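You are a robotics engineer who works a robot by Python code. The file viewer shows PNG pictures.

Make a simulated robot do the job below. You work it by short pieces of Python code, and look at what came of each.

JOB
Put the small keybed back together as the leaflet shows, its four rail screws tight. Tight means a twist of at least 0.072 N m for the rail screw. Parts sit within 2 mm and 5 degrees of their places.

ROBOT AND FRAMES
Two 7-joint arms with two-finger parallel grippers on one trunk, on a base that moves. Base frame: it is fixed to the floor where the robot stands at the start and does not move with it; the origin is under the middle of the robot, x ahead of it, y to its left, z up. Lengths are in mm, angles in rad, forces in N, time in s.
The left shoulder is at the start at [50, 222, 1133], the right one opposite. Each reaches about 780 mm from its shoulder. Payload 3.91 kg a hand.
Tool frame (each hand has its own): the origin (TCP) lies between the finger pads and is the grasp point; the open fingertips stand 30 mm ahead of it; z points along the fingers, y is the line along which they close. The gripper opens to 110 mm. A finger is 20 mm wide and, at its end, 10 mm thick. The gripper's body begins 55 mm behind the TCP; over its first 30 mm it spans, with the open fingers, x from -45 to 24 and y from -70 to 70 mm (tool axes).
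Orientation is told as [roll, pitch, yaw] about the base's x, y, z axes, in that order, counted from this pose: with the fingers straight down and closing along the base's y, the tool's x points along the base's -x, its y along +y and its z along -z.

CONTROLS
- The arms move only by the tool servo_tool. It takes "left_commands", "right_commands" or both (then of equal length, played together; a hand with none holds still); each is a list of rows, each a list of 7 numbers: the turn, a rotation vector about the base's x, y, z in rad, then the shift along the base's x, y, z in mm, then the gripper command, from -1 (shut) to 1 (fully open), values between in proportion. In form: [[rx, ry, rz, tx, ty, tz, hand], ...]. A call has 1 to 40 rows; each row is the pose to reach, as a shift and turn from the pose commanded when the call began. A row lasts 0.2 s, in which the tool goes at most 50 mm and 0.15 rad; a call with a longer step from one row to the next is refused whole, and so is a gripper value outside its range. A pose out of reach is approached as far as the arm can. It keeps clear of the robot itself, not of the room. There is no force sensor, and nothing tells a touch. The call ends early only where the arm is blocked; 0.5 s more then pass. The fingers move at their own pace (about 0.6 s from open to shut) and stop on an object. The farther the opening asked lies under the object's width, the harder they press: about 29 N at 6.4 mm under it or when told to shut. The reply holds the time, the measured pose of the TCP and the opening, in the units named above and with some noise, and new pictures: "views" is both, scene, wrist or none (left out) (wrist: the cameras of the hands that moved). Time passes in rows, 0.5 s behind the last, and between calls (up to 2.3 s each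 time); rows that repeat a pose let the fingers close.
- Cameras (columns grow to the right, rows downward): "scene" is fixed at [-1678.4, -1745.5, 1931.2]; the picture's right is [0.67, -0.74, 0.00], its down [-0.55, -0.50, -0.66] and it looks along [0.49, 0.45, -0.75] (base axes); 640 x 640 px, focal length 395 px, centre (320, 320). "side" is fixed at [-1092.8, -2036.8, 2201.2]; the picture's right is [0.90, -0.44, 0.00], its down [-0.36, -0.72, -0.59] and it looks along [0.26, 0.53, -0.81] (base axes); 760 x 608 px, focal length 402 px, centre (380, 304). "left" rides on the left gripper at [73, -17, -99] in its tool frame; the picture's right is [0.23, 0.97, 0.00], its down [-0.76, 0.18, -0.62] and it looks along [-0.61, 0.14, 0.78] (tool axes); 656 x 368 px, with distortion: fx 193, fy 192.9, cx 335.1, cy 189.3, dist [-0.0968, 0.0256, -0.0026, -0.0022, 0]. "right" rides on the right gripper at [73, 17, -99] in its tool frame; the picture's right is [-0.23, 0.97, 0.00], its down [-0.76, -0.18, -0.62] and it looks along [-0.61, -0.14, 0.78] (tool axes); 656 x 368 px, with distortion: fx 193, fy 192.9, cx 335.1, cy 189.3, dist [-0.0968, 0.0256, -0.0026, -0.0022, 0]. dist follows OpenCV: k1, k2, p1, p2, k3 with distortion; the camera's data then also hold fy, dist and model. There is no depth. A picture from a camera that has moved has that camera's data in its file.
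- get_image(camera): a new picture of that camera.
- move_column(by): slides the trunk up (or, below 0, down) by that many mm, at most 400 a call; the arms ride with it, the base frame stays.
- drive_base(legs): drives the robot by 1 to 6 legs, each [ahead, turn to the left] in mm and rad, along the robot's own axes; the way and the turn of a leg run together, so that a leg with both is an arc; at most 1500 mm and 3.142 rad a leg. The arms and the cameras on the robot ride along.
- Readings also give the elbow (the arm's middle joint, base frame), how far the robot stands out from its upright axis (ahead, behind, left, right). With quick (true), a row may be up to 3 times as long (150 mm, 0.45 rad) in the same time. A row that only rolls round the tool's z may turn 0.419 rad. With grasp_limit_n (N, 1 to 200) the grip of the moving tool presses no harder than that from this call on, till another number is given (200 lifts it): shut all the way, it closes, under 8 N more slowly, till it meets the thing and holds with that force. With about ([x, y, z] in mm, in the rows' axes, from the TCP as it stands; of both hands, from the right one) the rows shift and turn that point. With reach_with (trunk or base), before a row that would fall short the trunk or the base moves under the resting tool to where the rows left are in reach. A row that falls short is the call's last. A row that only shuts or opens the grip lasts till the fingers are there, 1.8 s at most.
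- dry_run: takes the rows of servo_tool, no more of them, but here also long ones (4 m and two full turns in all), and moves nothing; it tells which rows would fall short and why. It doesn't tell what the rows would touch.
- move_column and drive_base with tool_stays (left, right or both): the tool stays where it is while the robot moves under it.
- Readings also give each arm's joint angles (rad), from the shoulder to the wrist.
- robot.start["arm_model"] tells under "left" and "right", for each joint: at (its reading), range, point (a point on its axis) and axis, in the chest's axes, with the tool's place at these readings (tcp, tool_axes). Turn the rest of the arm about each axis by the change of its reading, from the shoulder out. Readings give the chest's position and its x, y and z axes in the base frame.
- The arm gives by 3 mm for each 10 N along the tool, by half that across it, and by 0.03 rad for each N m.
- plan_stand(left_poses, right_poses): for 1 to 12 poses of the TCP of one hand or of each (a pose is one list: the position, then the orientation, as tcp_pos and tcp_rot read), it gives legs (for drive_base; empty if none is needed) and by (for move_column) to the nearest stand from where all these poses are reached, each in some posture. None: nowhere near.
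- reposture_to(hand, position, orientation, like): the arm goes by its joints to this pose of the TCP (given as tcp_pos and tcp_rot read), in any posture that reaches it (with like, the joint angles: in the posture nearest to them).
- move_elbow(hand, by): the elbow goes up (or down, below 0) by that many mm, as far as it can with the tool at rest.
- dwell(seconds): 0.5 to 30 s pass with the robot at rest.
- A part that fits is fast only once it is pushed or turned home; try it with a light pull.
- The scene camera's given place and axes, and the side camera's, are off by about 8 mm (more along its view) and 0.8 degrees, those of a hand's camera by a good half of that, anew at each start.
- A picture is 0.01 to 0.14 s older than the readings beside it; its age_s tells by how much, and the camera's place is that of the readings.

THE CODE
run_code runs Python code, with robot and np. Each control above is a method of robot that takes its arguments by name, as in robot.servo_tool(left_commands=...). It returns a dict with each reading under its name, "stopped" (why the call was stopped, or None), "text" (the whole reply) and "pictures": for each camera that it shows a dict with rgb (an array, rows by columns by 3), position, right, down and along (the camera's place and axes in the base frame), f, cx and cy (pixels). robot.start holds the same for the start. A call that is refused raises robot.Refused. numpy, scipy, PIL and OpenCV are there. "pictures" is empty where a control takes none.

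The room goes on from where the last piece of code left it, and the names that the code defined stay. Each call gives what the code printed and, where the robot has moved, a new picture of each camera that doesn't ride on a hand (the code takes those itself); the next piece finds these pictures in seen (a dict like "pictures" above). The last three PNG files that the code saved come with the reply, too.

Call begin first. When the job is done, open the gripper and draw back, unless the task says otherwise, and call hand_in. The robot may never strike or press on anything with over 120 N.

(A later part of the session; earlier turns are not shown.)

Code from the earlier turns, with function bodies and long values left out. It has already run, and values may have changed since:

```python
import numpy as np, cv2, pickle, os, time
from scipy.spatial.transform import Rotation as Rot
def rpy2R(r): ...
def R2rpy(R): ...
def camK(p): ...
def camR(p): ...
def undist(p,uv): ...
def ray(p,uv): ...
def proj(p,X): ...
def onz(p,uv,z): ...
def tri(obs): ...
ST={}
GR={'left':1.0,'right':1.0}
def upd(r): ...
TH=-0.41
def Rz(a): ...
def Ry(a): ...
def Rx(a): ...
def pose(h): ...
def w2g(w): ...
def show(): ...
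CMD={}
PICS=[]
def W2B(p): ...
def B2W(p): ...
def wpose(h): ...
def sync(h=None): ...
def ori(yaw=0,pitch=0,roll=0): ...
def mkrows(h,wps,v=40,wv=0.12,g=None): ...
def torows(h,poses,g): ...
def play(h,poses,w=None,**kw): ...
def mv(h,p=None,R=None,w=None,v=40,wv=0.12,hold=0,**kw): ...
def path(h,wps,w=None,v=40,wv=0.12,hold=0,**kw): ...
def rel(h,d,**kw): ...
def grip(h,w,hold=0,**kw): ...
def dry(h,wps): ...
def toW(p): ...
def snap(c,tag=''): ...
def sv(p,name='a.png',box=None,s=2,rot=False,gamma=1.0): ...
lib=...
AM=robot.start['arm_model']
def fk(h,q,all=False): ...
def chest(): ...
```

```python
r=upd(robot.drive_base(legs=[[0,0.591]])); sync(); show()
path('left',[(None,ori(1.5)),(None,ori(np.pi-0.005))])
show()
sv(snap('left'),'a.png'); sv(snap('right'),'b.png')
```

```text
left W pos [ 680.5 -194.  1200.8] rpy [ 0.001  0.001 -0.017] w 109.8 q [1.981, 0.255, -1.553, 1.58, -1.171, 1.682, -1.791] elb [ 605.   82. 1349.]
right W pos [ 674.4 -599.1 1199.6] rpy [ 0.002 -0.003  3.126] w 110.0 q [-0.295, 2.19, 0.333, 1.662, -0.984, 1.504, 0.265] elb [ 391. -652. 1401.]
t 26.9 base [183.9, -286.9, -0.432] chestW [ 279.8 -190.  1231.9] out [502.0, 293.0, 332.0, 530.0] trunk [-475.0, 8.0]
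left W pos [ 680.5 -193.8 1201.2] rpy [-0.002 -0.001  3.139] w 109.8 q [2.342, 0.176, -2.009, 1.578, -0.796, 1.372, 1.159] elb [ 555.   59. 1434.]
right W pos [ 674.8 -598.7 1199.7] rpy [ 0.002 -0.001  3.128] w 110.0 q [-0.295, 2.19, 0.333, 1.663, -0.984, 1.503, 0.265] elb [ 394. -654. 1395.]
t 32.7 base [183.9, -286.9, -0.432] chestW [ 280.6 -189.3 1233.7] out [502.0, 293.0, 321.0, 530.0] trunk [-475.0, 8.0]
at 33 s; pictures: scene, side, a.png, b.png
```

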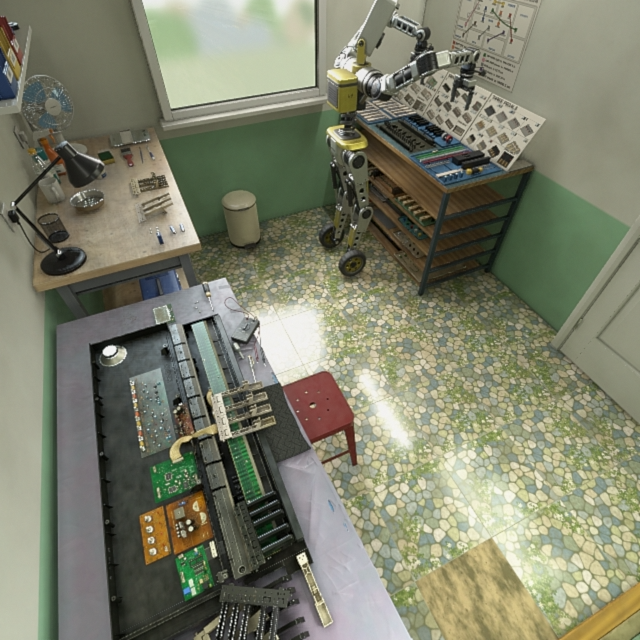

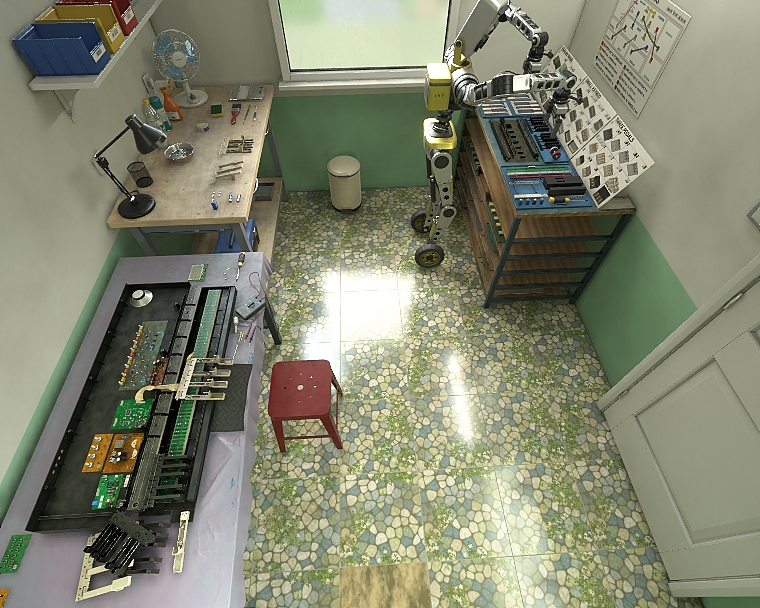

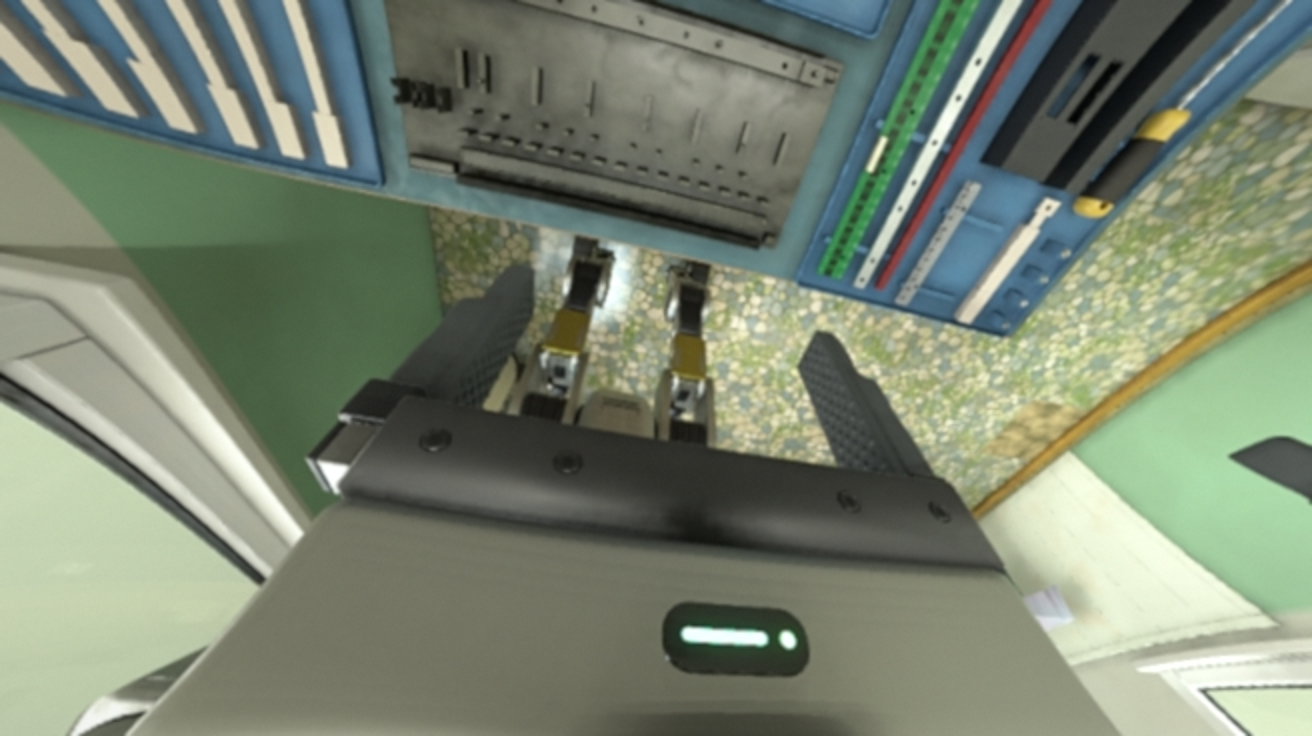

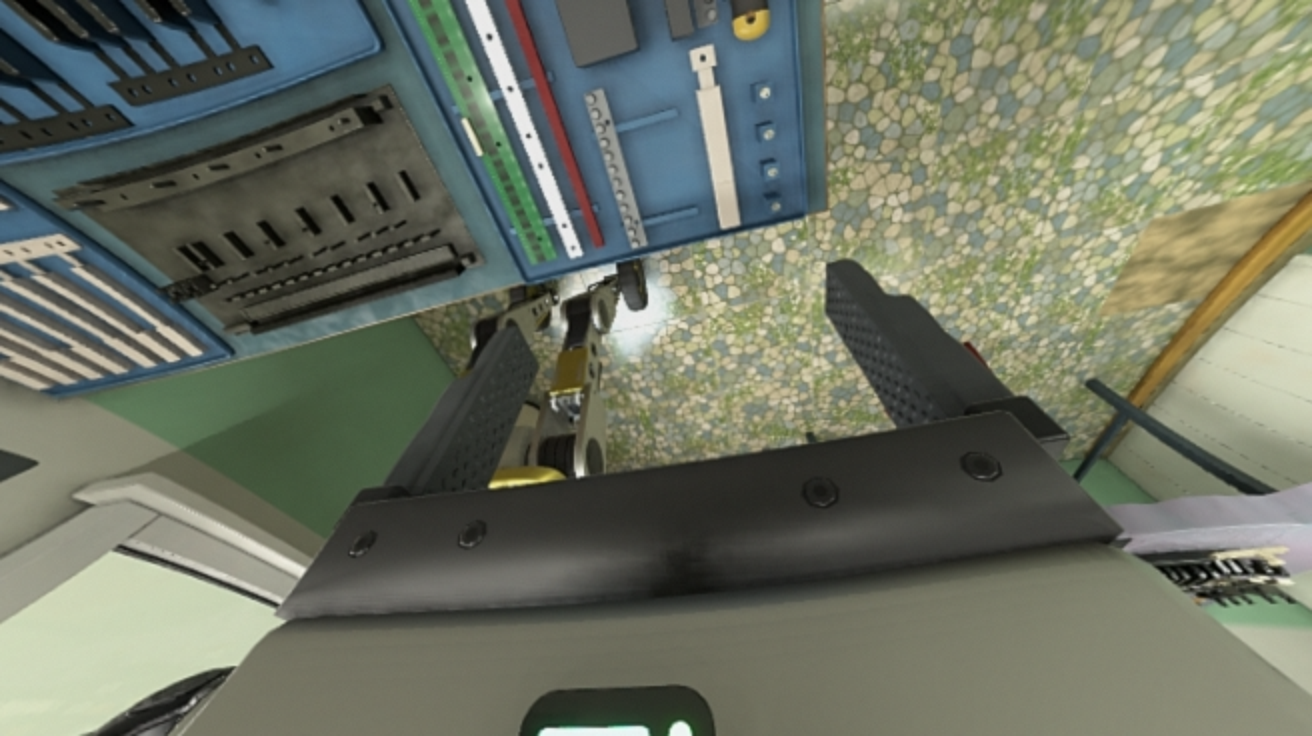

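```python
def of(fwd,yaw=np.pi,side=0): return Rx(side)@Ry(-fwd)@ori(yaw)
open('lib4.py','a').write("def of(fwd,yaw=np.pi,side=0): return Rx(side)@Ry(-fwd)@ori(yaw)\n")
print(dry('left',[([780,-20,1200],of(0.6))]))
print(dry('right',[([780,-420,1200],of(0.6))]))
mv('left',[780,-20,1200],of(0.6),v=25)
mv('right',[780,-420,1200],of(0.6),v=25)
show()
sv(snap('left'),'a.png'); sv(snap('right'),'b.png')
```

```text
every row is in reach
every row is in reach
left W pos [ 777.8  -19.2 1200.1] rpy [0.003 0.599 3.141] w 109.8 q [2.431, 0.709, -2.206, 1.953, -1.553, 1.079, 1.192] elb [ 500.  209. 1404.]
right W pos [ 781.9 -419.4 1199.9] rpy [-0.004  0.594  3.139] w 110.0 q [-0.553, 2.438, 0.681, 1.913, -1.421, 0.899, 0.998] elb [ 460. -598. 1423.]
t 37.2 base [183.9, -286.9, -0.432] chestW [ 280.2 -190.2 1233.2] out [531.0, 293.0, 475.0, 479.0] trunk [-475.0, 8.0]
at 37 s; pictures: scene, side, a.png, b.png
```

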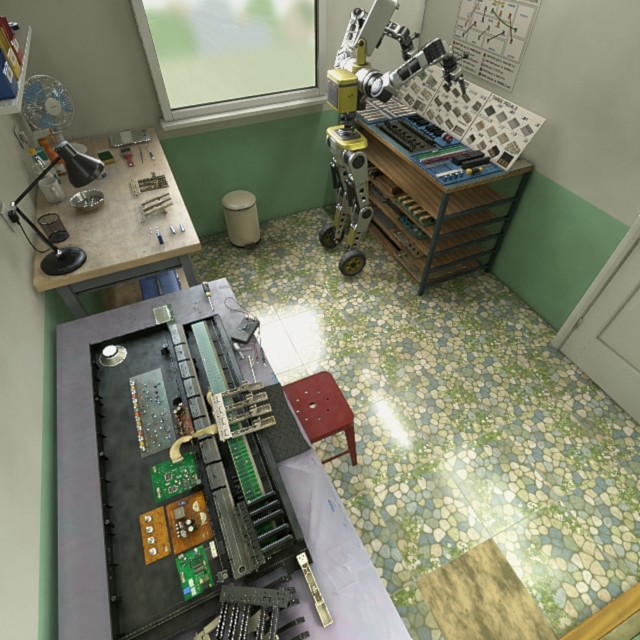

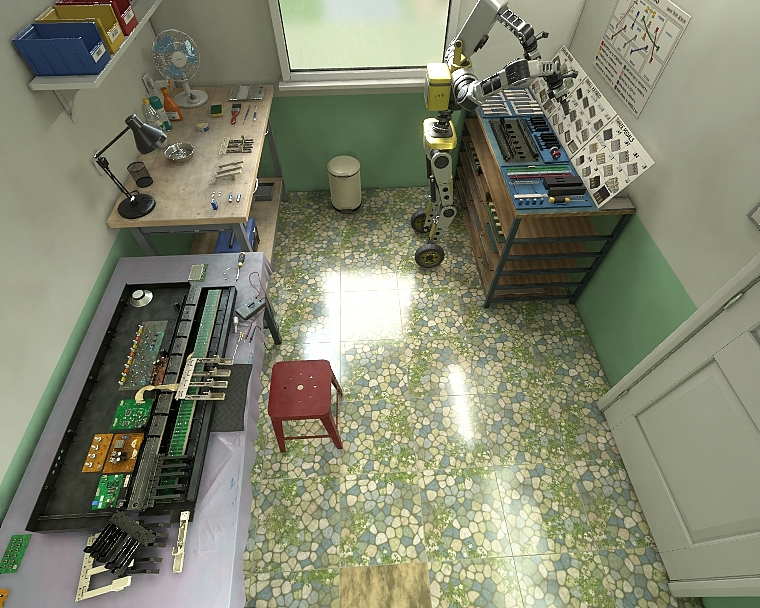

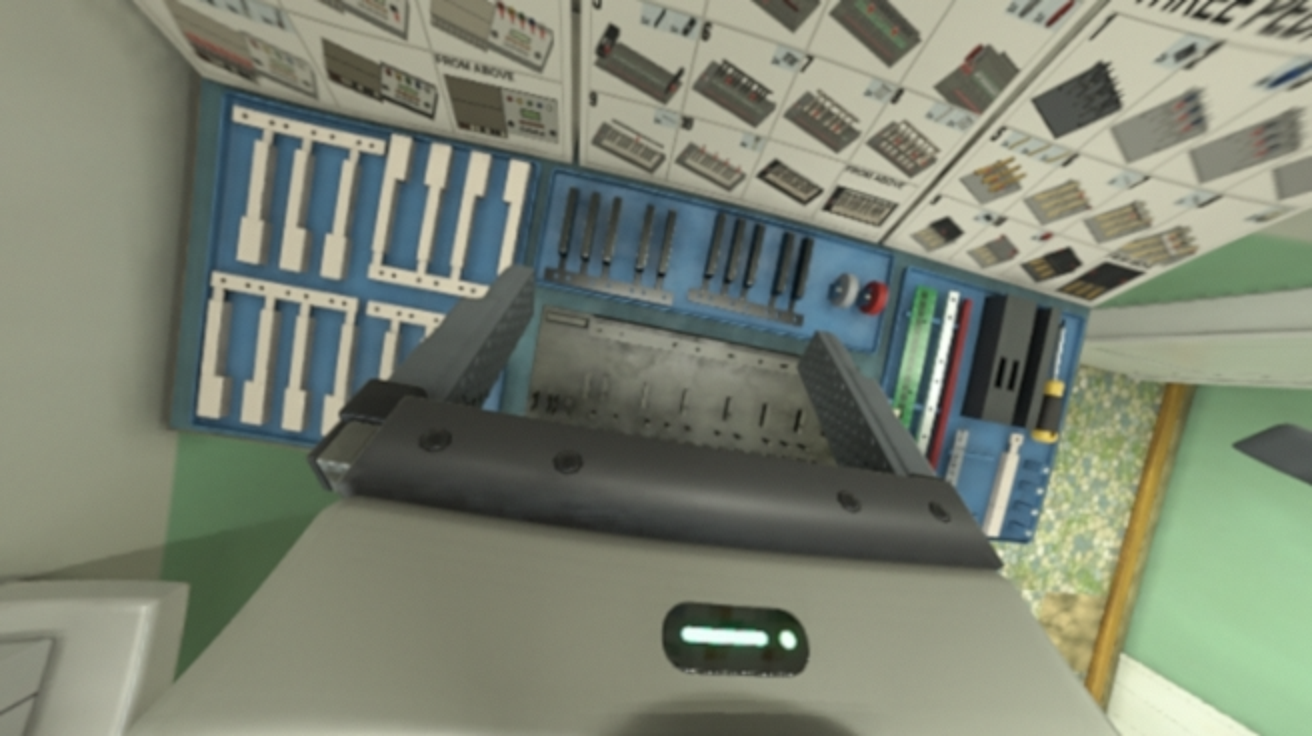

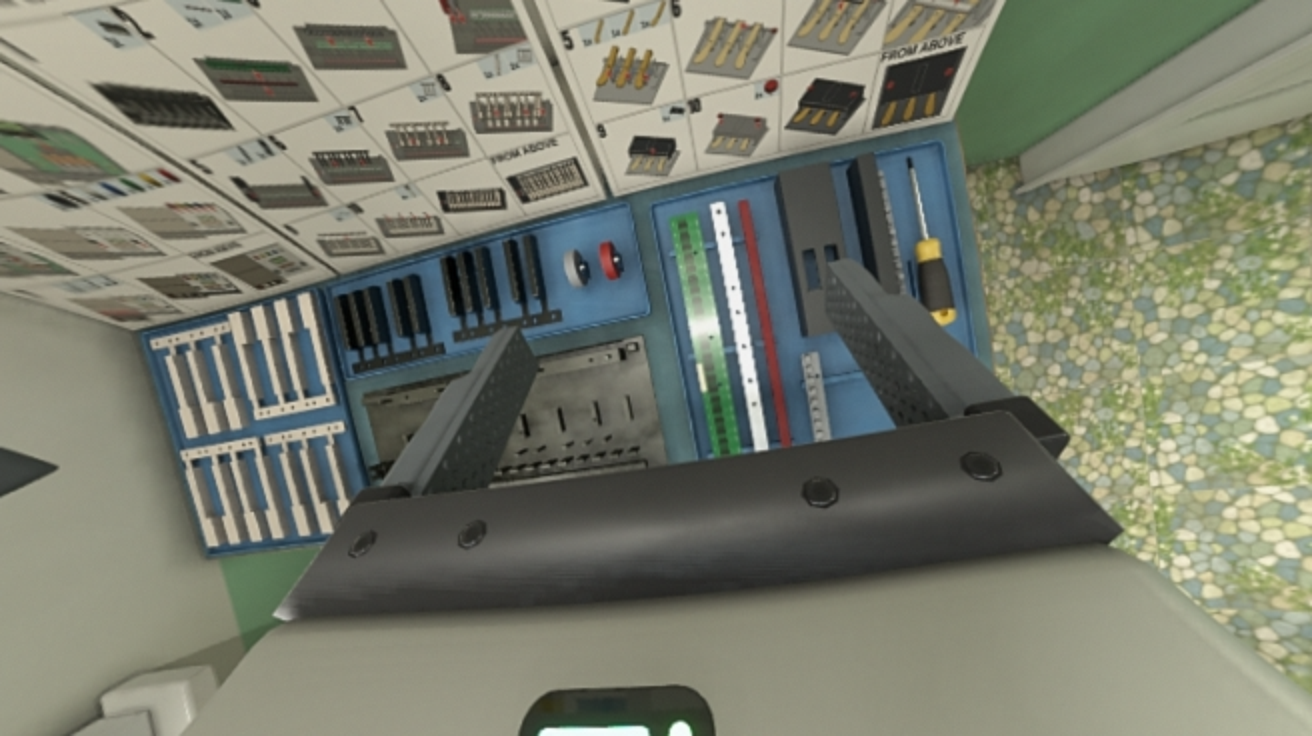

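```python
L,Rr=PICS[-2],PICS[-1]
def T2(a,b,A=None,B=None,s=2): 
    return tri([(A or L,np.array(a)/s-0.5+0.5/s),(B or Rr,np.array(b)/s-0.5+0.5/s)])
for nm,a,b in [('leaf br',(883,243),(610,198)),('leaf bl',(577,163),(338,273)),('step5 ped',(997,181),(632,75)),('step8',(903,146),(511,112)),('step4',(976,78),(490,25)),('step3',(874,22),(354,46)),('red wheel',(873,297),(610,261)),('tray corner',(908,267),(652,203)),('chassis bl',(545,308),(362,392)),('left tray',(225,92),(143,334)),('sd',(1052,390),(927,250))]:
    print(nm,T2(a,b))
```

```text
leaf br (array([ 993.666, -330.863,  836.353]), [[0.4, -1.0], [0.3, 1.2]])
leaf bl (array([990.664,  87.312, 847.277]), [[0.3, -2.4], [1.0, 1.8]])
step5 ped (array([1061.413, -398.471,  939.774]), [[1.5, -2.2], [0.7, 2.9]])
step8 (array([1063.071, -266.62 ,  938.638]), [[1.2, -2.3], [1.0, 2.6]])
step4 (array([1102.635, -288.786, 1000.149]), [[0.9, -1.4], [0.6, 1.6]])
step3 (array([1106.828, -166.436, 1015.256]), [[2.1, -4.4], [2.8, 4.3]])
red wheel (array([ 911.813, -319.275,  853.239]), [[0.2, -0.8], [0.2, 0.9]])
tray corner (array([ 974.645, -381.78 ,  831.472]), [[0.6, -1.5], [0.4, 1.8]])
chassis bl (array([813.885,  92.433, 848.137]), [[0.4, -2.1], [0.4, 1.7]])
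left tray (array([972.272, 456.378, 863.011]), [[-0.9, -3.2], [1.5, 1.6]])
sd (array([ 848.627, -699.061,  832.771]), [[0.4, -1.2], [0.2, 1.7]])
at 37 s; pictures: none, as the robot has not moved
```

```python
mv('left',[720,100,1200],of(0.3),v=25)
r=upd(robot.drive_base(legs=[[0,0.018],[100,0]])); sync(); show()
```

```text
STOPPED: stopped in leg 2: the robot was blocked (the scanner: something stands in the base's way); the commanded pose is now the measured one
left W pos [ 712.4  105.8 1199.1] rpy [ 0.001  0.301 -3.119] w 109.8 q [2.454, 1.087, -2.131, 1.934, -1.342, 1.454, 0.778] elb [ 434.  286. 1344.]
right W pos [ 786.5 -409.2 1199.4] rpy [-0.005  0.594 -3.127] w 110.0 q [-0.553, 2.438, 0.679, 1.913, -1.419, 0.899, 0.998] elb [ 469. -590. 1428.]
t 41.0 base [180.5, -287.5, -0.409] chestW [ 280.2 -190.2 1233.4] out [531.0, 293.0, 549.0, 479.0] trunk [-475.0, 7.0]
at 41 s; pictures: scene, side
```

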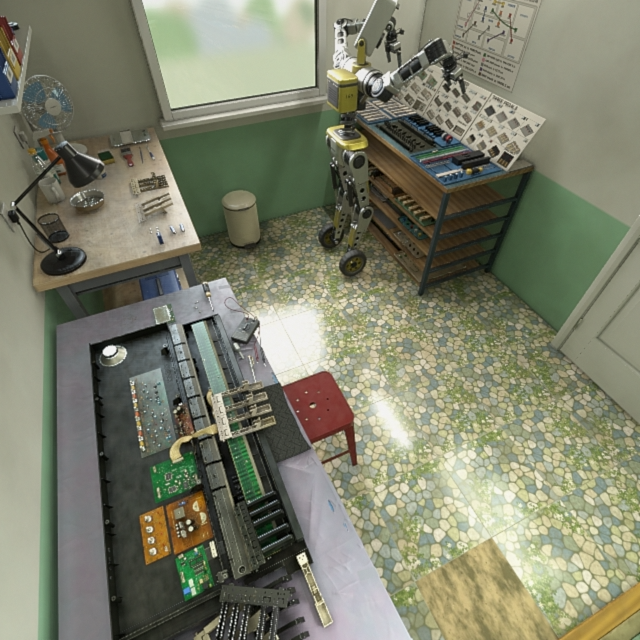

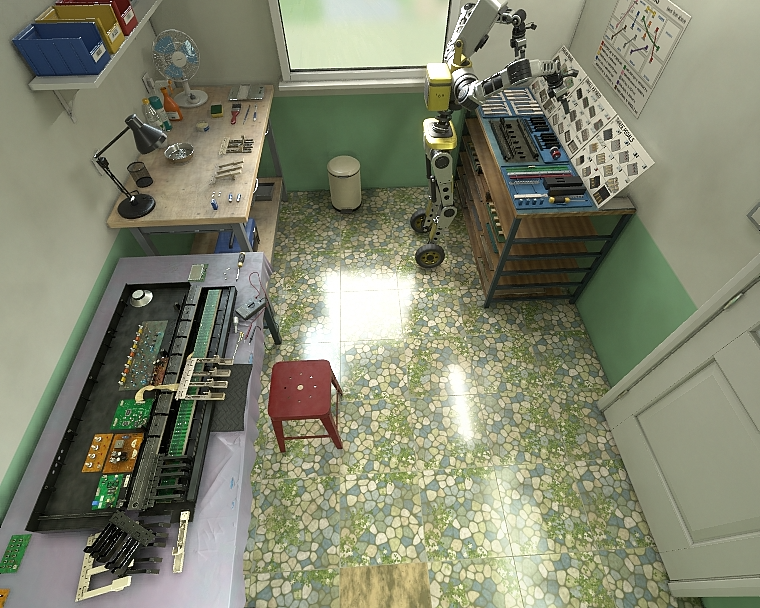

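```python
lib=r'''
def rect(p,O,U,V,ur,vr,s=3,interp=cv2.INTER_CUBIC):
    """image: columns along U (ur), rows along V (vr)"""
    u=np.arange(ur[0],ur[1],1/s);v=np.arange(vr[0],vr[1],1/s)
    X=np.asarray(O,float)+u[None,:,None]*np.asarray(U,float)+v[:,None,None]*np.asarray(V,float)
    uv=np.nan_to_num(proj(p,X),nan=-1000).clip(-2000,3000).astype(np.float32)
    return cv2.remap(p['rgb'],uv[...,0],uv[...,1],interp)
LO=np.array([992.,0,838.]); LUP=np.array([112.,0,167.]);LUP/=np.linalg.norm(LUP); LN=np.array([-LUP[2],0,LUP[0]])
def leaf(p,y0=100,y1=-345,h0=310,h1=-5,s=3):
    return rect(p,LO,[0,-1,0],-LUP,(-y0,-y1),(-h0,-h1),s)
def snapavg(c,n=4,tag=''):
    ps=[toW(robot.get_image(camera=c)['pictures'][c]) for i in range(n)]
    p=dict(ps[0]); p['rgb']=np.mean([q['rgb'] for q in ps],0).round().astype(np.uint8)
    for k in('position','right','down','along'): p[k]=np.mean([q[k] for q in ps],0)
    p['cam']=c; p['tag']=tag; p['id']=len(PICS)
    p['tcp']=wpose(c); p['cmd']=CMD[c]; p['w']=ST[c+'_width']; p['q']=ST[c+'_joint angles']
    PICS.append(p); pickle.dump(p,open(f'store/{p["id"]}.pkl','wb'))
    p['sd']=np.std([q['position'] for q in ps],0)
    return p
'''
open('lib5.py','w').write(lib); exec(lib)
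T=LO+LUP*150+LN*110; T[1]=-250
print(T,dry('right',[(T,of(1.15))]))
mv('right',[880,-300,1100],of(1.15),v=25)
mv('right',T,of(1.15),v=20)
show()
t0=time.time();p=snapavg('right');print(time.time()-t0,p['sd'],ST['time_s'])
sv(p,'a.png'); sv(leaf(p),'b.png',s=1)
```

```text
[ 984.192 -250.    1023.847] right hand would fall short: row 1 (row 1: joint 1, 2 at its end (1 is at the shoulder); short by 166.0 mm and 0.297 rad; another posture of the arm reaches the last pose; with reach_with the robot looks for a place from which the rows are in reach)
left W pos [ 712.5  105.8 1199.1] rpy [ 0.001  0.301 -3.119] w 109.8 q [2.454, 1.087, -2.131, 1.934, -1.342, 1.454, 0.778] elb [ 434.  286. 1344.]
right W pos [ 860.5 -323.9 1121.5] rpy [ 0.001  1.032 -3.138] w 110.0 q [-1.15, 2.566, 1.002, 1.887, -2.487, 1.025, 1.749] elb [ 574. -559. 1331.]
t 42.9 base [180.5, -287.5, -0.409] chestW [ 280.4 -190.2 1233.4] out [610.0, 293.0, 549.0, 440.0] trunk [-475.0, 7.0]
2.597125291824341 [0. 0. 0.] 42.9
at 43 s; pictures: scene, side, a.png, b.png
```

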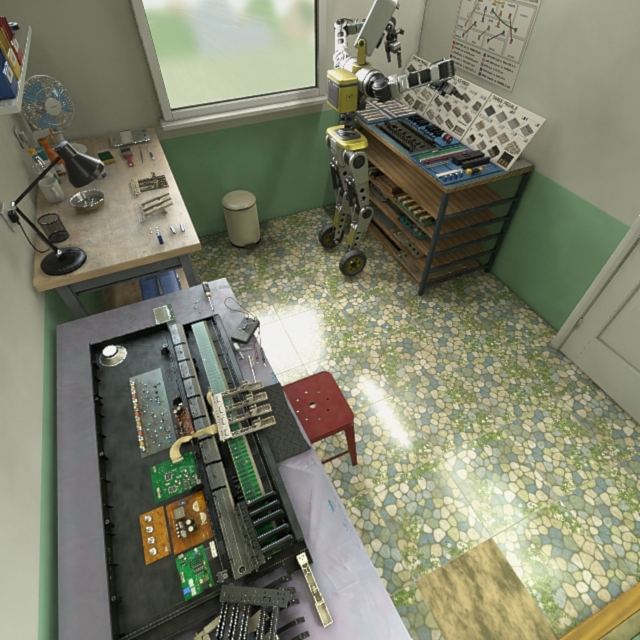

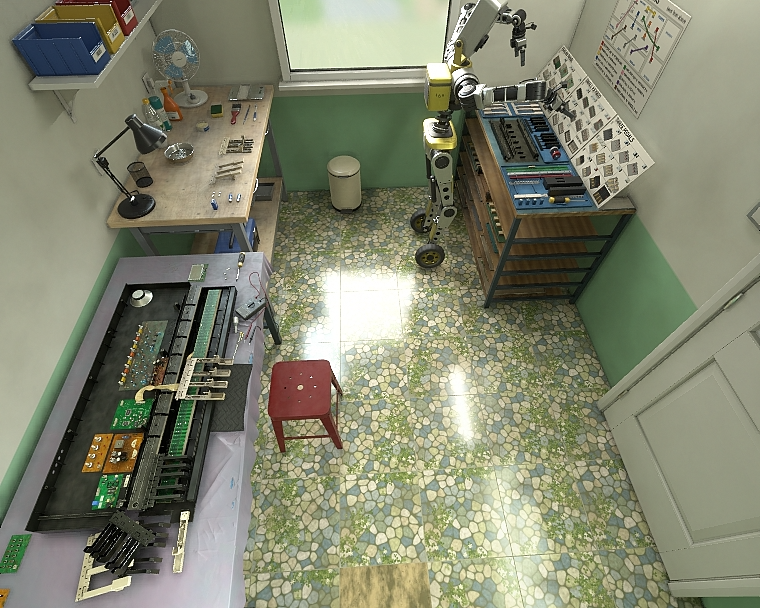

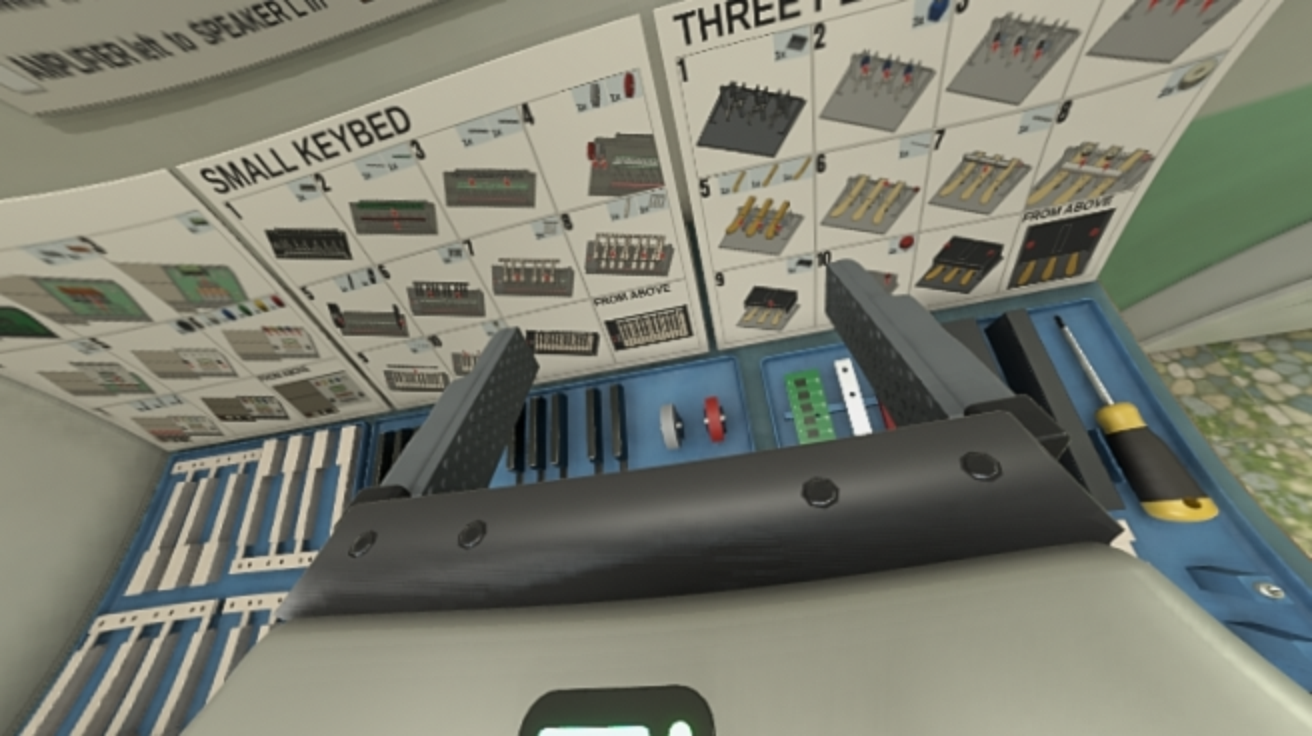

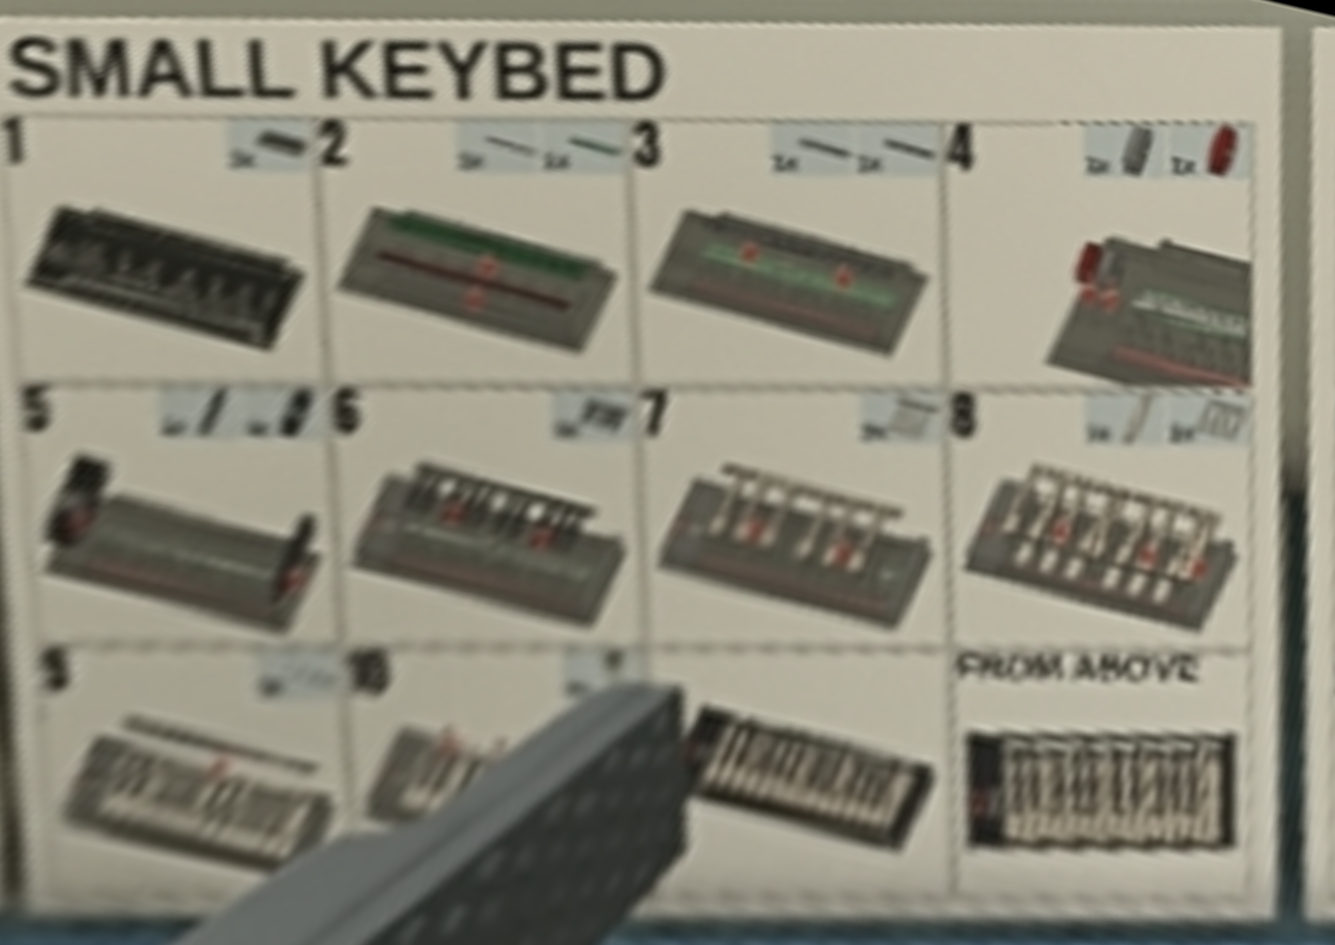

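```python
print(ST['text']); print(ST.keys())
sync('right')
mv('right',[720,-450,1220],of(0.6),v=25); print(ST['text'][:300]); show()
```

```text
time_s: 42.9
left_tcp_pos: [695.6, -187.0, 1199.1]
left_tcp_rot: [0.001, 0.301, 2.754]
left_width: 109.8
left_joint angles: [2.454, 1.087, -2.131, 1.934, -1.342, 1.454, 0.778]
left_elbow: [512.3, 89.4, 1344.3]
right_tcp_pos: [660.1, -640.1, 1121.5]
right_tcp_rot: [0.001, 1.032, 2.735]
right_width: 110.0
right_joint angles: [-1.15, 2.566, 1.002, 1.887, -2.487, 1.025, 1.749]
right_elbow: [304.0, -741.3, 1330.8]
right hand out of reach, approached as far as the arm can: row 1 (row 1: joint 1, 2 at its end (1 is at the shoulder); short by 19.0 mm and 0.0 rad)
right joints allow a turn about the tool's z of: [1.222, -4.712]
trunk travel left (down, up): [-475.0, 7.0]
robot x, y, heading: [180.5, -287.5, -0.409]
stands out: [610.0, 293.0, 549.0, 440.0]
chest position: [181.3, -286.2, 1233.4]
chest axes: [[0.9175, -0.3977, -0.0001], [0.3977, 0.9175, 0.0], [0.0001, -0.0001, 1.0]]
dict_keys(['stopped', 'text', 'time_s', 'left_tcp_pos', 'left_tcp_rot', 'left_width', 'left_joint angles', 'left_elbow', 'right_tcp_pos', 'right_tcp_rot', 'right_width', 'right_joint angles', 'right_elbow', 'trunk travel left (down, up)', 'robot x, y, heading', 'stands out', 'chest position', 'chest axes', 'arm_model', "left joints allow a turn about the tool's z of", 'stopped in row 8 (left hand)', "right joints allow a turn about the tool's z of", 'stopped in leg 2', 'right hand out of reach, approached as far as the arm can'])
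time_s: 45.3
left_tcp_pos: [695.7, -186.9, 1199.0]
left_tcp_rot: [0.001, 0.301, 2.754]
left_width: 109.8
left_joint angles: [2.452, 1.089, -2.133, 1.936, -1.344, 1.452, 0.778]
left_elbow: [517.7, 87.9, 1348.4]
right_tcp_pos: [479.8, -699.0, 1218.9]
right_tcp_rot: [0.0, 0.602, 2.734]
right_width: 110
left W pos [ 712.5  105.9 1199. ] rpy [ 0.001  0.301 -3.119] w 109.8 q [2.452, 1.089, -2.133, 1.936, -1.344, 1.452, 0.778] elb [ 440.  287. 1348.]
right W pos [ 718.7 -449.8 1218.9] rpy [ 0.     0.602 -3.139] w 110.0 q [-0.616, 2.035, 1.005, 2.14, -1.569, 1.276, 0.986] elb [ 424. -672. 1350.]
t 45.3 base [180.5, -287.5, -0.409] chestW [ 281.  -189.5 1234.8] out [494.0, 293.0, 549.0, 550.0] trunk [-475.0, 7.0]
at 45 s; pictures: scene, side
```

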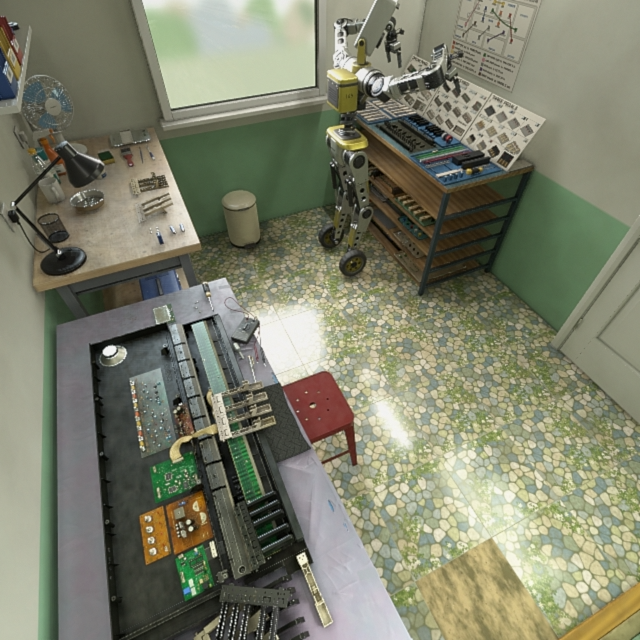

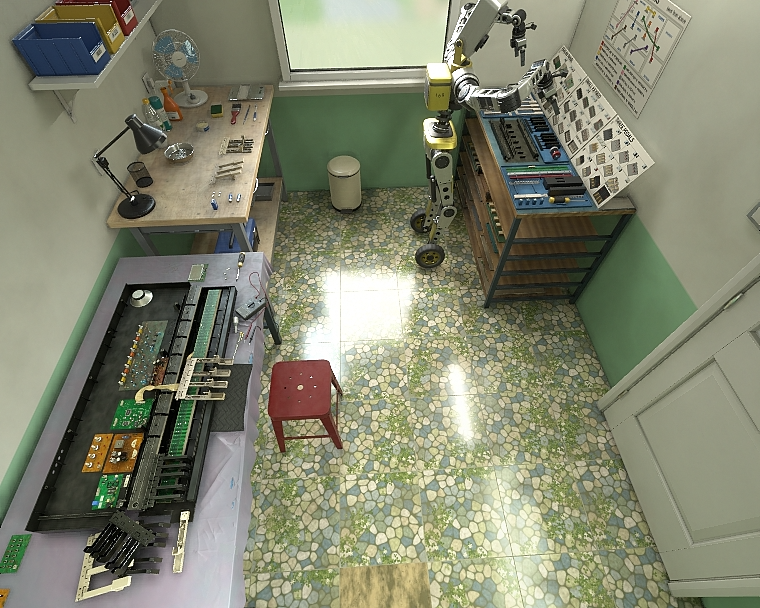

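```python
lib=r'''
def play(h,poses,w=None,**kw):
    if w is not None: GR[h]=w2g(w)
    r=None
    for i in range(0,len(poses),40):
        ch=poses[i:i+40]
        r=upd(robot.servo_tool(**{h+'_commands':torows(h,ch,GR[h])},**kw))
        CMD[h]=(ch[-1][0].copy(),ch[-1][1].copy())
        if r['stopped'] or 'out of reach' in r['text'] or 'short by' in r['text']:
            print([l for l in r['text'].split('\n') if 'short' in l or 'stopped' in l]); sync(h); raise RuntimeError('stopped')
    return r
def repost(h,p,R,like):
    r=upd(robot.reposture_to(hand=h,position=list(map(float,W2B(p))),orientation=list(map(float,R2rpy(Rz(TH)@R))),like=list(map(float,like))))
    CMD[h]=(np.array(p,float),R); return r
def safe(h,wps,**kw):
    ps=mkrows(h,wps,45,0.14)
    if len(ps)>40: ps=[ps[int(i)] for i in np.linspace(0,len(ps)-1,40)]
    t=robot.dry_run(**{h+'_commands':torows(h,ps,GR[h])})['text']
    if 'every row' not in t: print(t); raise RuntimeError('dry')
    return path(h,wps,**kw)
def go(h,p=None,R=None,**kw): return safe(h,[(p,R)],**kw)
'''
open('lib6.py','w').write(lib); exec(lib)
r=repost('right',[720,-450,1220],of(0.6),[2.53,1.107,-2.137,2.14,-1.57,1.28,0.99]); show()
print(dry('right',[(T,of(1.15))]))
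```

```text
left W pos [ 712.3  106.  1199.1] rpy [ 0.001  0.3   -3.119] w 109.8 q [2.459, 1.086, -2.136, 1.932, -1.339, 1.454, 0.777] elb [ 438.  287. 1346.]
right W pos [ 719.3 -449.3 1219.8] rpy [0.    0.602 3.14 ] w 110.0 q [2.457, 1.117, -2.053, 2.131, -1.585, 1.316, 0.99] elb [ 430. -673. 1338.]
t 51.5 base [180.5, -287.5, -0.409] chestW [ 281.3 -190.8 1232. ] out [494.0, 293.0, 549.0, 550.0] trunk [-475.0, 7.0]
every row is in reach
at 52 s; pictures: scene, side
```

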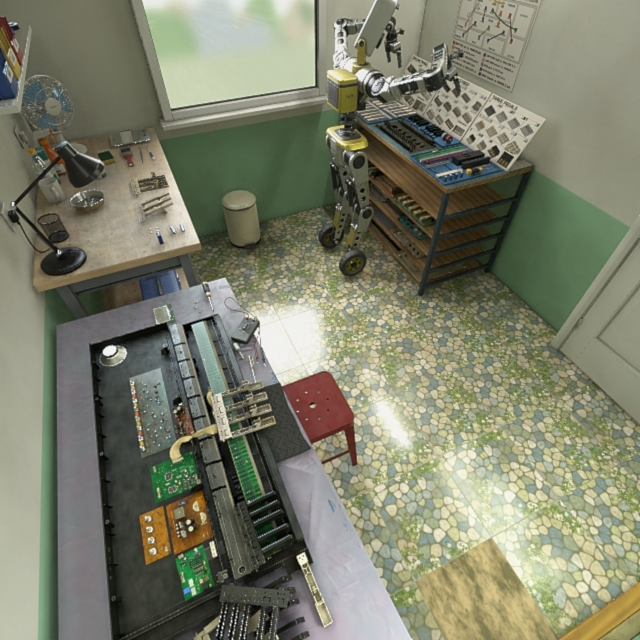

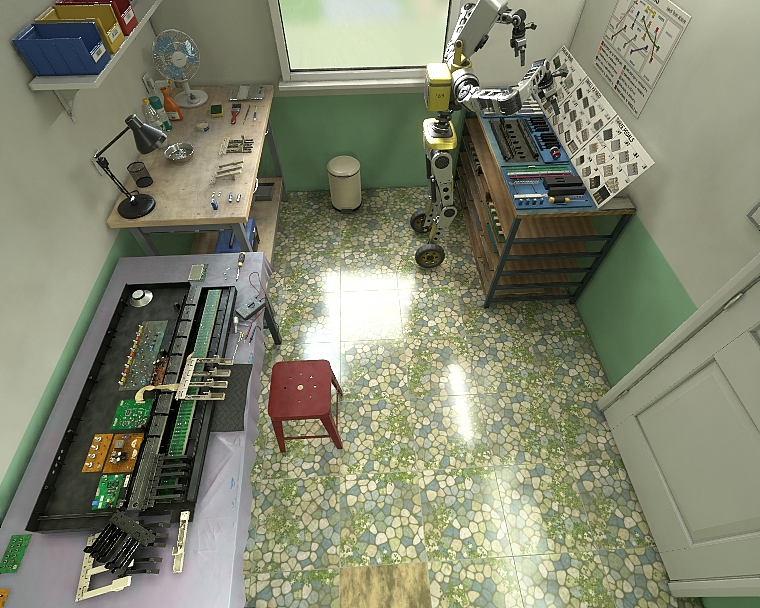

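```python
def LP(y,h,d):
    T=LO+LUP*h+LN*d; T[1]=y; return T
safe('right',[([880,-300,1120],of(1.1)),(LP(-270,170,90),of(1.1))],v=25)
show()
p1=snap('right'); sv(p1,'a.png'); sv(leaf(p1,-60,-345,290,80,s=5),'b.png',s=1)
```

```text
left W pos [ 712.3  105.7 1199.2] rpy [ 0.001  0.3   -3.12 ] w 109.8 q [2.461, 1.086, -2.135, 1.932, -1.339, 1.456, 0.777] elb [ 433.  287. 1344.]
right W pos [1011.  -271.5 1029.5] rpy [-0.004  1.097 -3.139] w 110.0 q [1.574, 0.129, -2.091, 0.918, -2.545, 0.648, 1.627] elb [ 629. -433. 1223.]
t 55.4 base [180.5, -287.5, -0.409] chestW [ 280.3 -190.3 1232.3] out [762.0, 293.0, 548.0, 318.0] trunk [-475.0, 7.0]
at 55 s; pictures: scene, side, a.png, b.png
```

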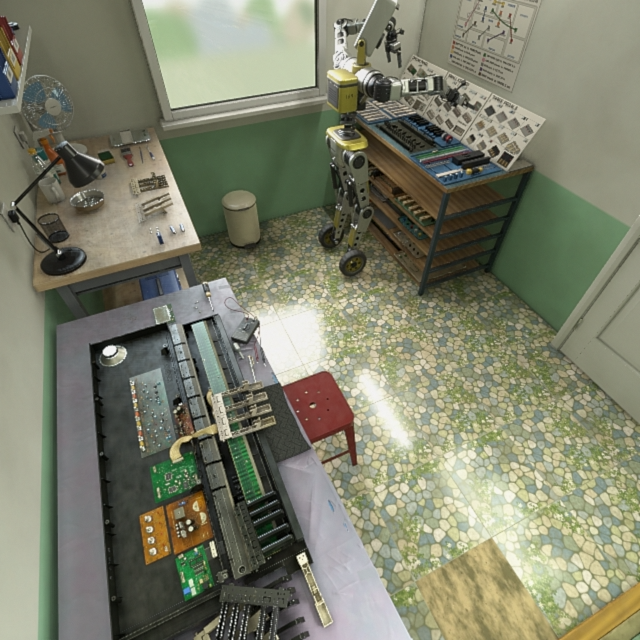

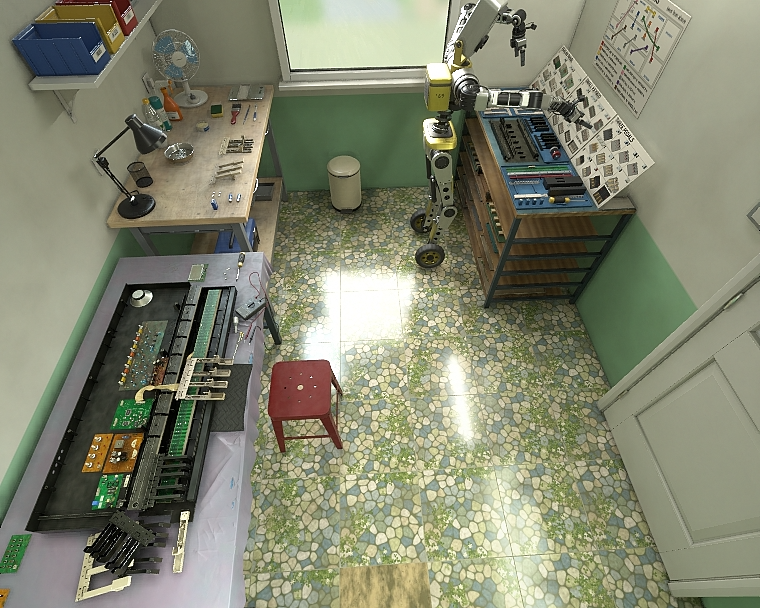

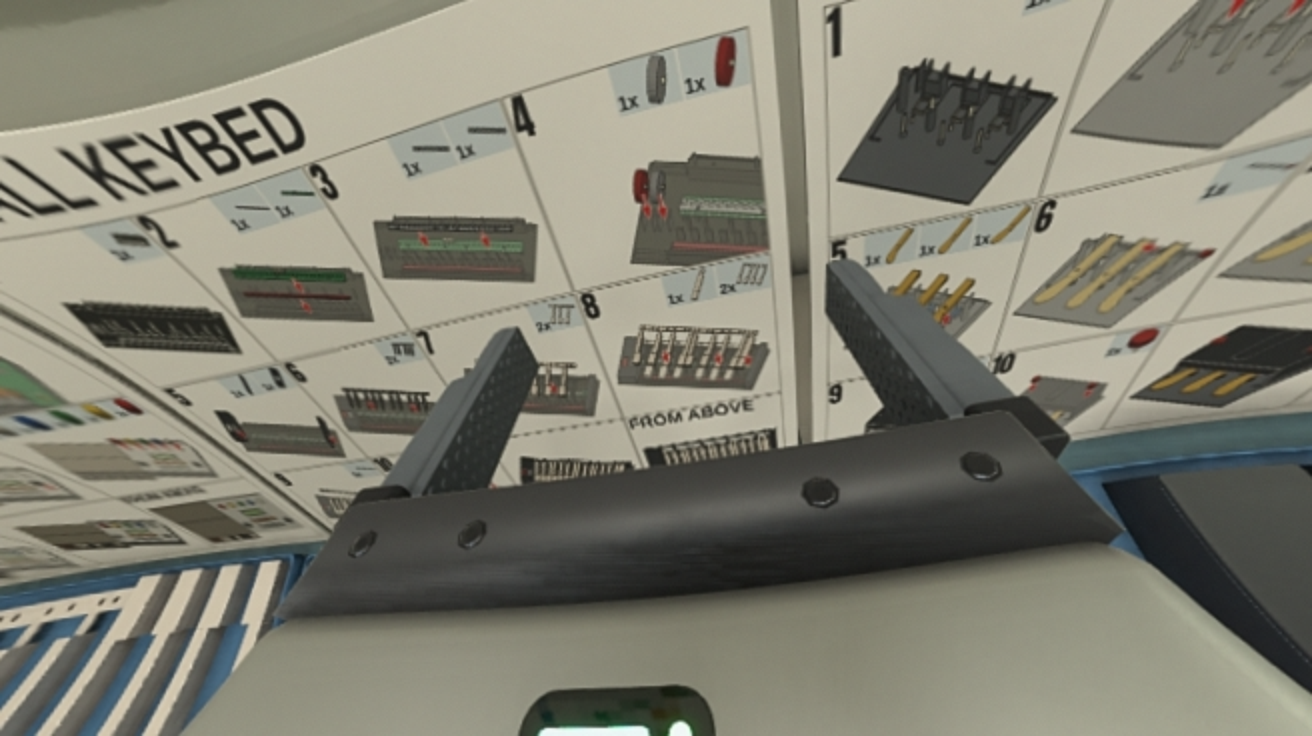

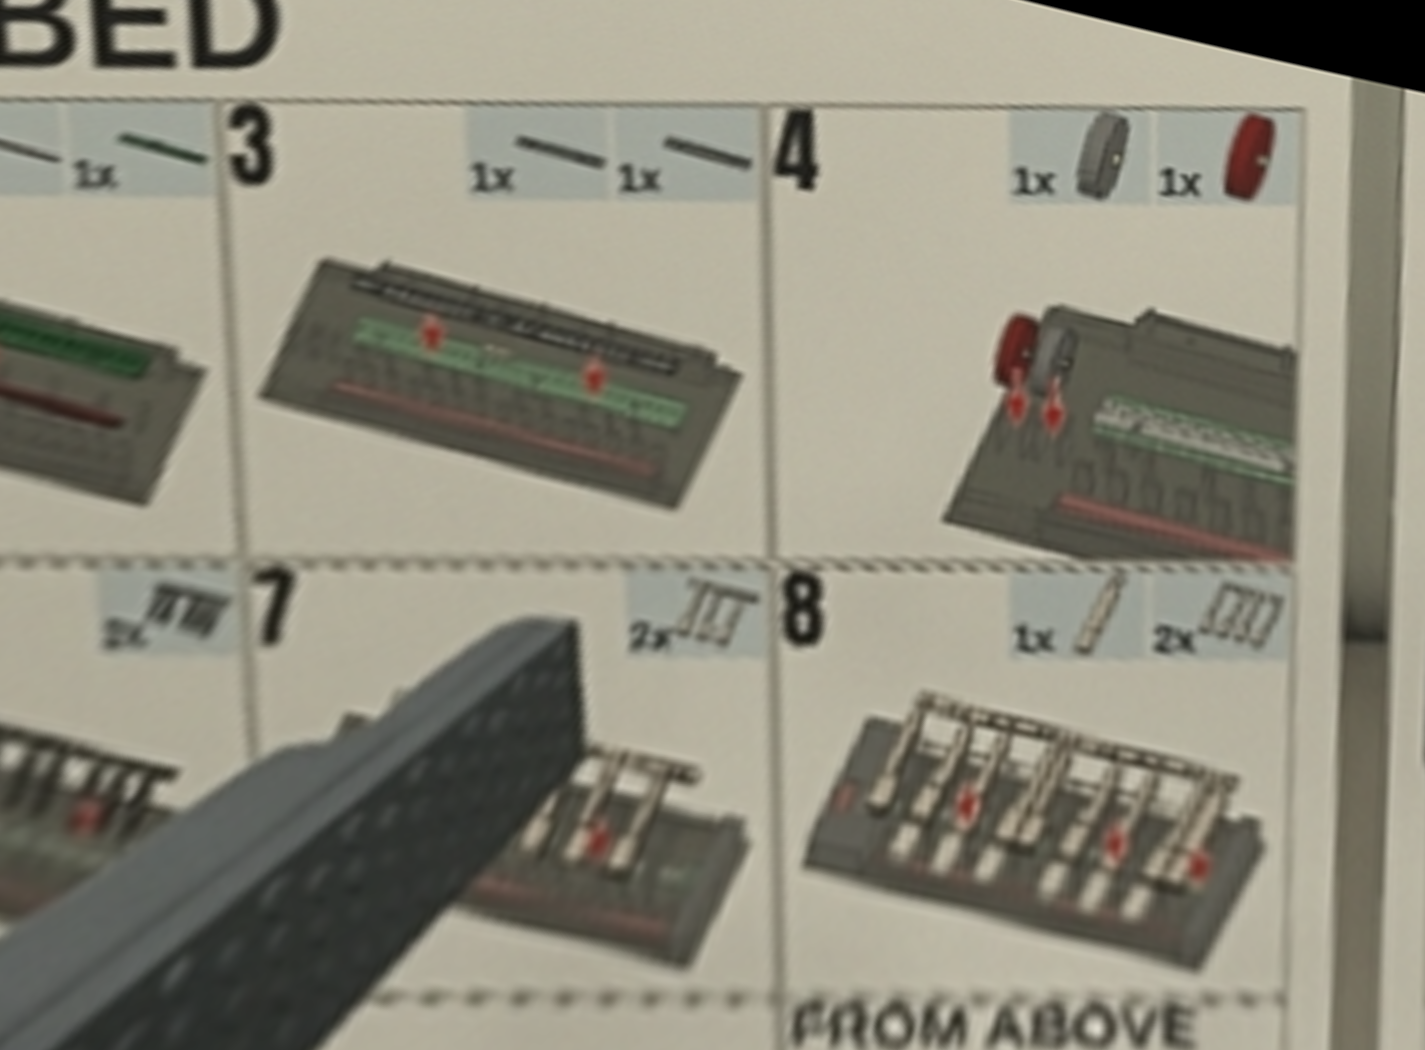

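```python
safe('right',[([880,-300,1120],of(1.1)),([700,-420,1200],of(0.6))],v=35)
go('left',[640,20,1220],of(0.1),v=30)
show()
```

```text
left W pos [ 639.5   21.5 1220.6] rpy [-0.001  0.102 -3.14 ] w 109.8 q [2.489, 0.915, -2.016, 2.044, -1.047, 1.569, 1.023] elb [ 458.  258. 1383.]
right W pos [ 701.  -419.2 1200.2] rpy [-0.005  0.6    3.139] w 110.0 q [2.424, 1.075, -2.037, 2.248, -1.628, 1.306, 1.154] elb [ 441. -668. 1346.]
t 59.4 base [180.5, -287.5, -0.409] chestW [ 280.3 -189.9 1233.7] out [448.0, 293.0, 515.0, 542.0] trunk [-475.0, 7.0]
at 59 s; pictures: scene, side
```

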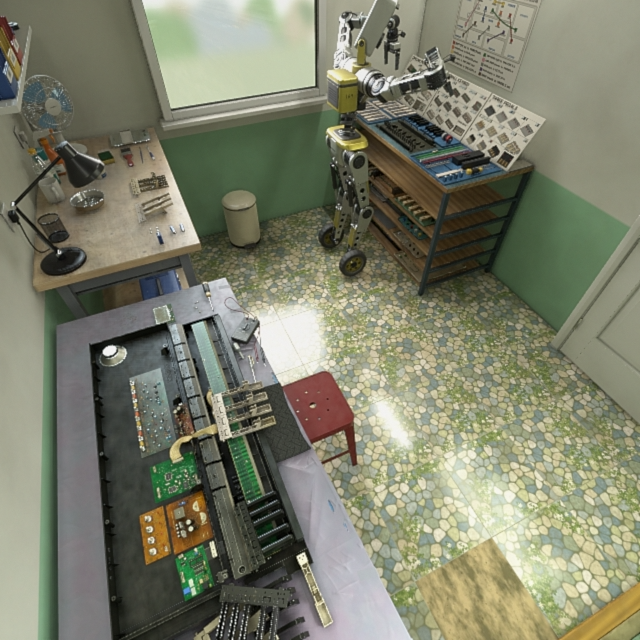

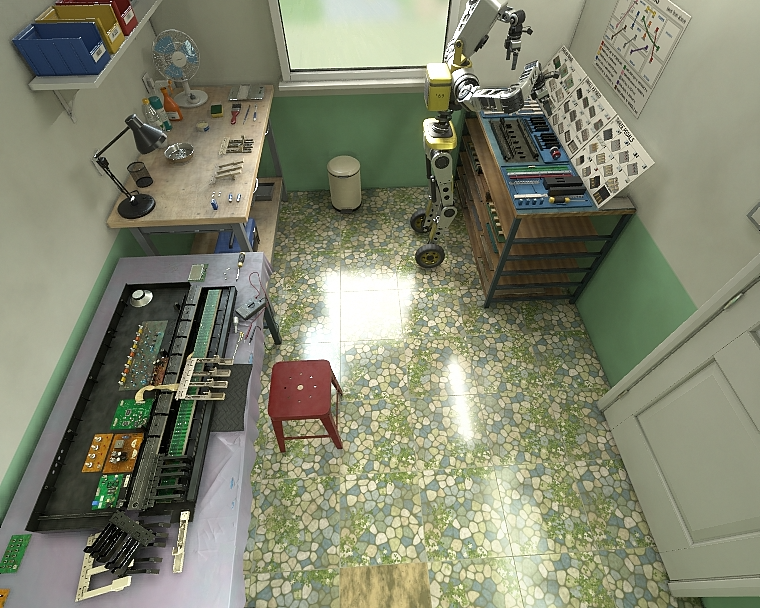

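```python
r=upd(robot.drive_base(legs=[[0,0.8]])); sync(); show()
safe('right',[([880,-100,1150],of(1.05))],v=35)
LV=[]
for y,h in [(20,185),(-80,185),(-180,185),(-280,185),(-280,100),(-180,100),(-80,100),(20,100)]:
    go('right',LP(y,h,70),of(1.05),v=30,hold=1)
    LV.append(snap('right','leaf'))
show()
sv(leaf(LV[0],100,-130,290,150,s=6),'a.png',s=1);sv(leaf(LV[2],-80,-310,290,150,s=6),'b.png',s=1);sv(leaf(LV[7],100,-130,200,60,s=6),'c.png',s=1)
```

```text
left W pos [ 385.7  213.  1219.6] rpy [ 0.003  0.1   -2.356] w 109.8 q [2.512, 0.909, -2.042, 2.044, -1.038, 1.557, 1.012] elb [  91.  247. 1386.]
right W pos [ 737.6  -56.6 1200.4] rpy [-0.003  0.602 -2.362] w 110.0 q [2.423, 1.075, -2.035, 2.25, -1.63, 1.307, 1.155] elb [ 729. -414. 1346.]
t 61.9 base [175.9, -283.6, 0.373] chestW [ 280.4 -190.1 1233.6] out [448.0, 293.0, 515.0, 542.0] trunk [-474.0, 8.0]
right hand would fall short: row 1, 2 (row 1: joint 3, 5 at its end (1 is at the shoulder); short by 9.0 mm and 0.017 rad; another posture of the arm reaches the last pose; with reach_with the robot looks for a place from which the rows are in reach)
Traceback (most recent call last):
  File "code18", line 5, in <module>
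    go('right',LP(y,h,70),of(1.05),v=30,hold=1)
    ~~^^^^^^^^^^^^^^^^^^^^^^^^^^^^^^^^^^^^^^^^^
RuntimeError: dry
at 70 s; pictures: scene, side
```

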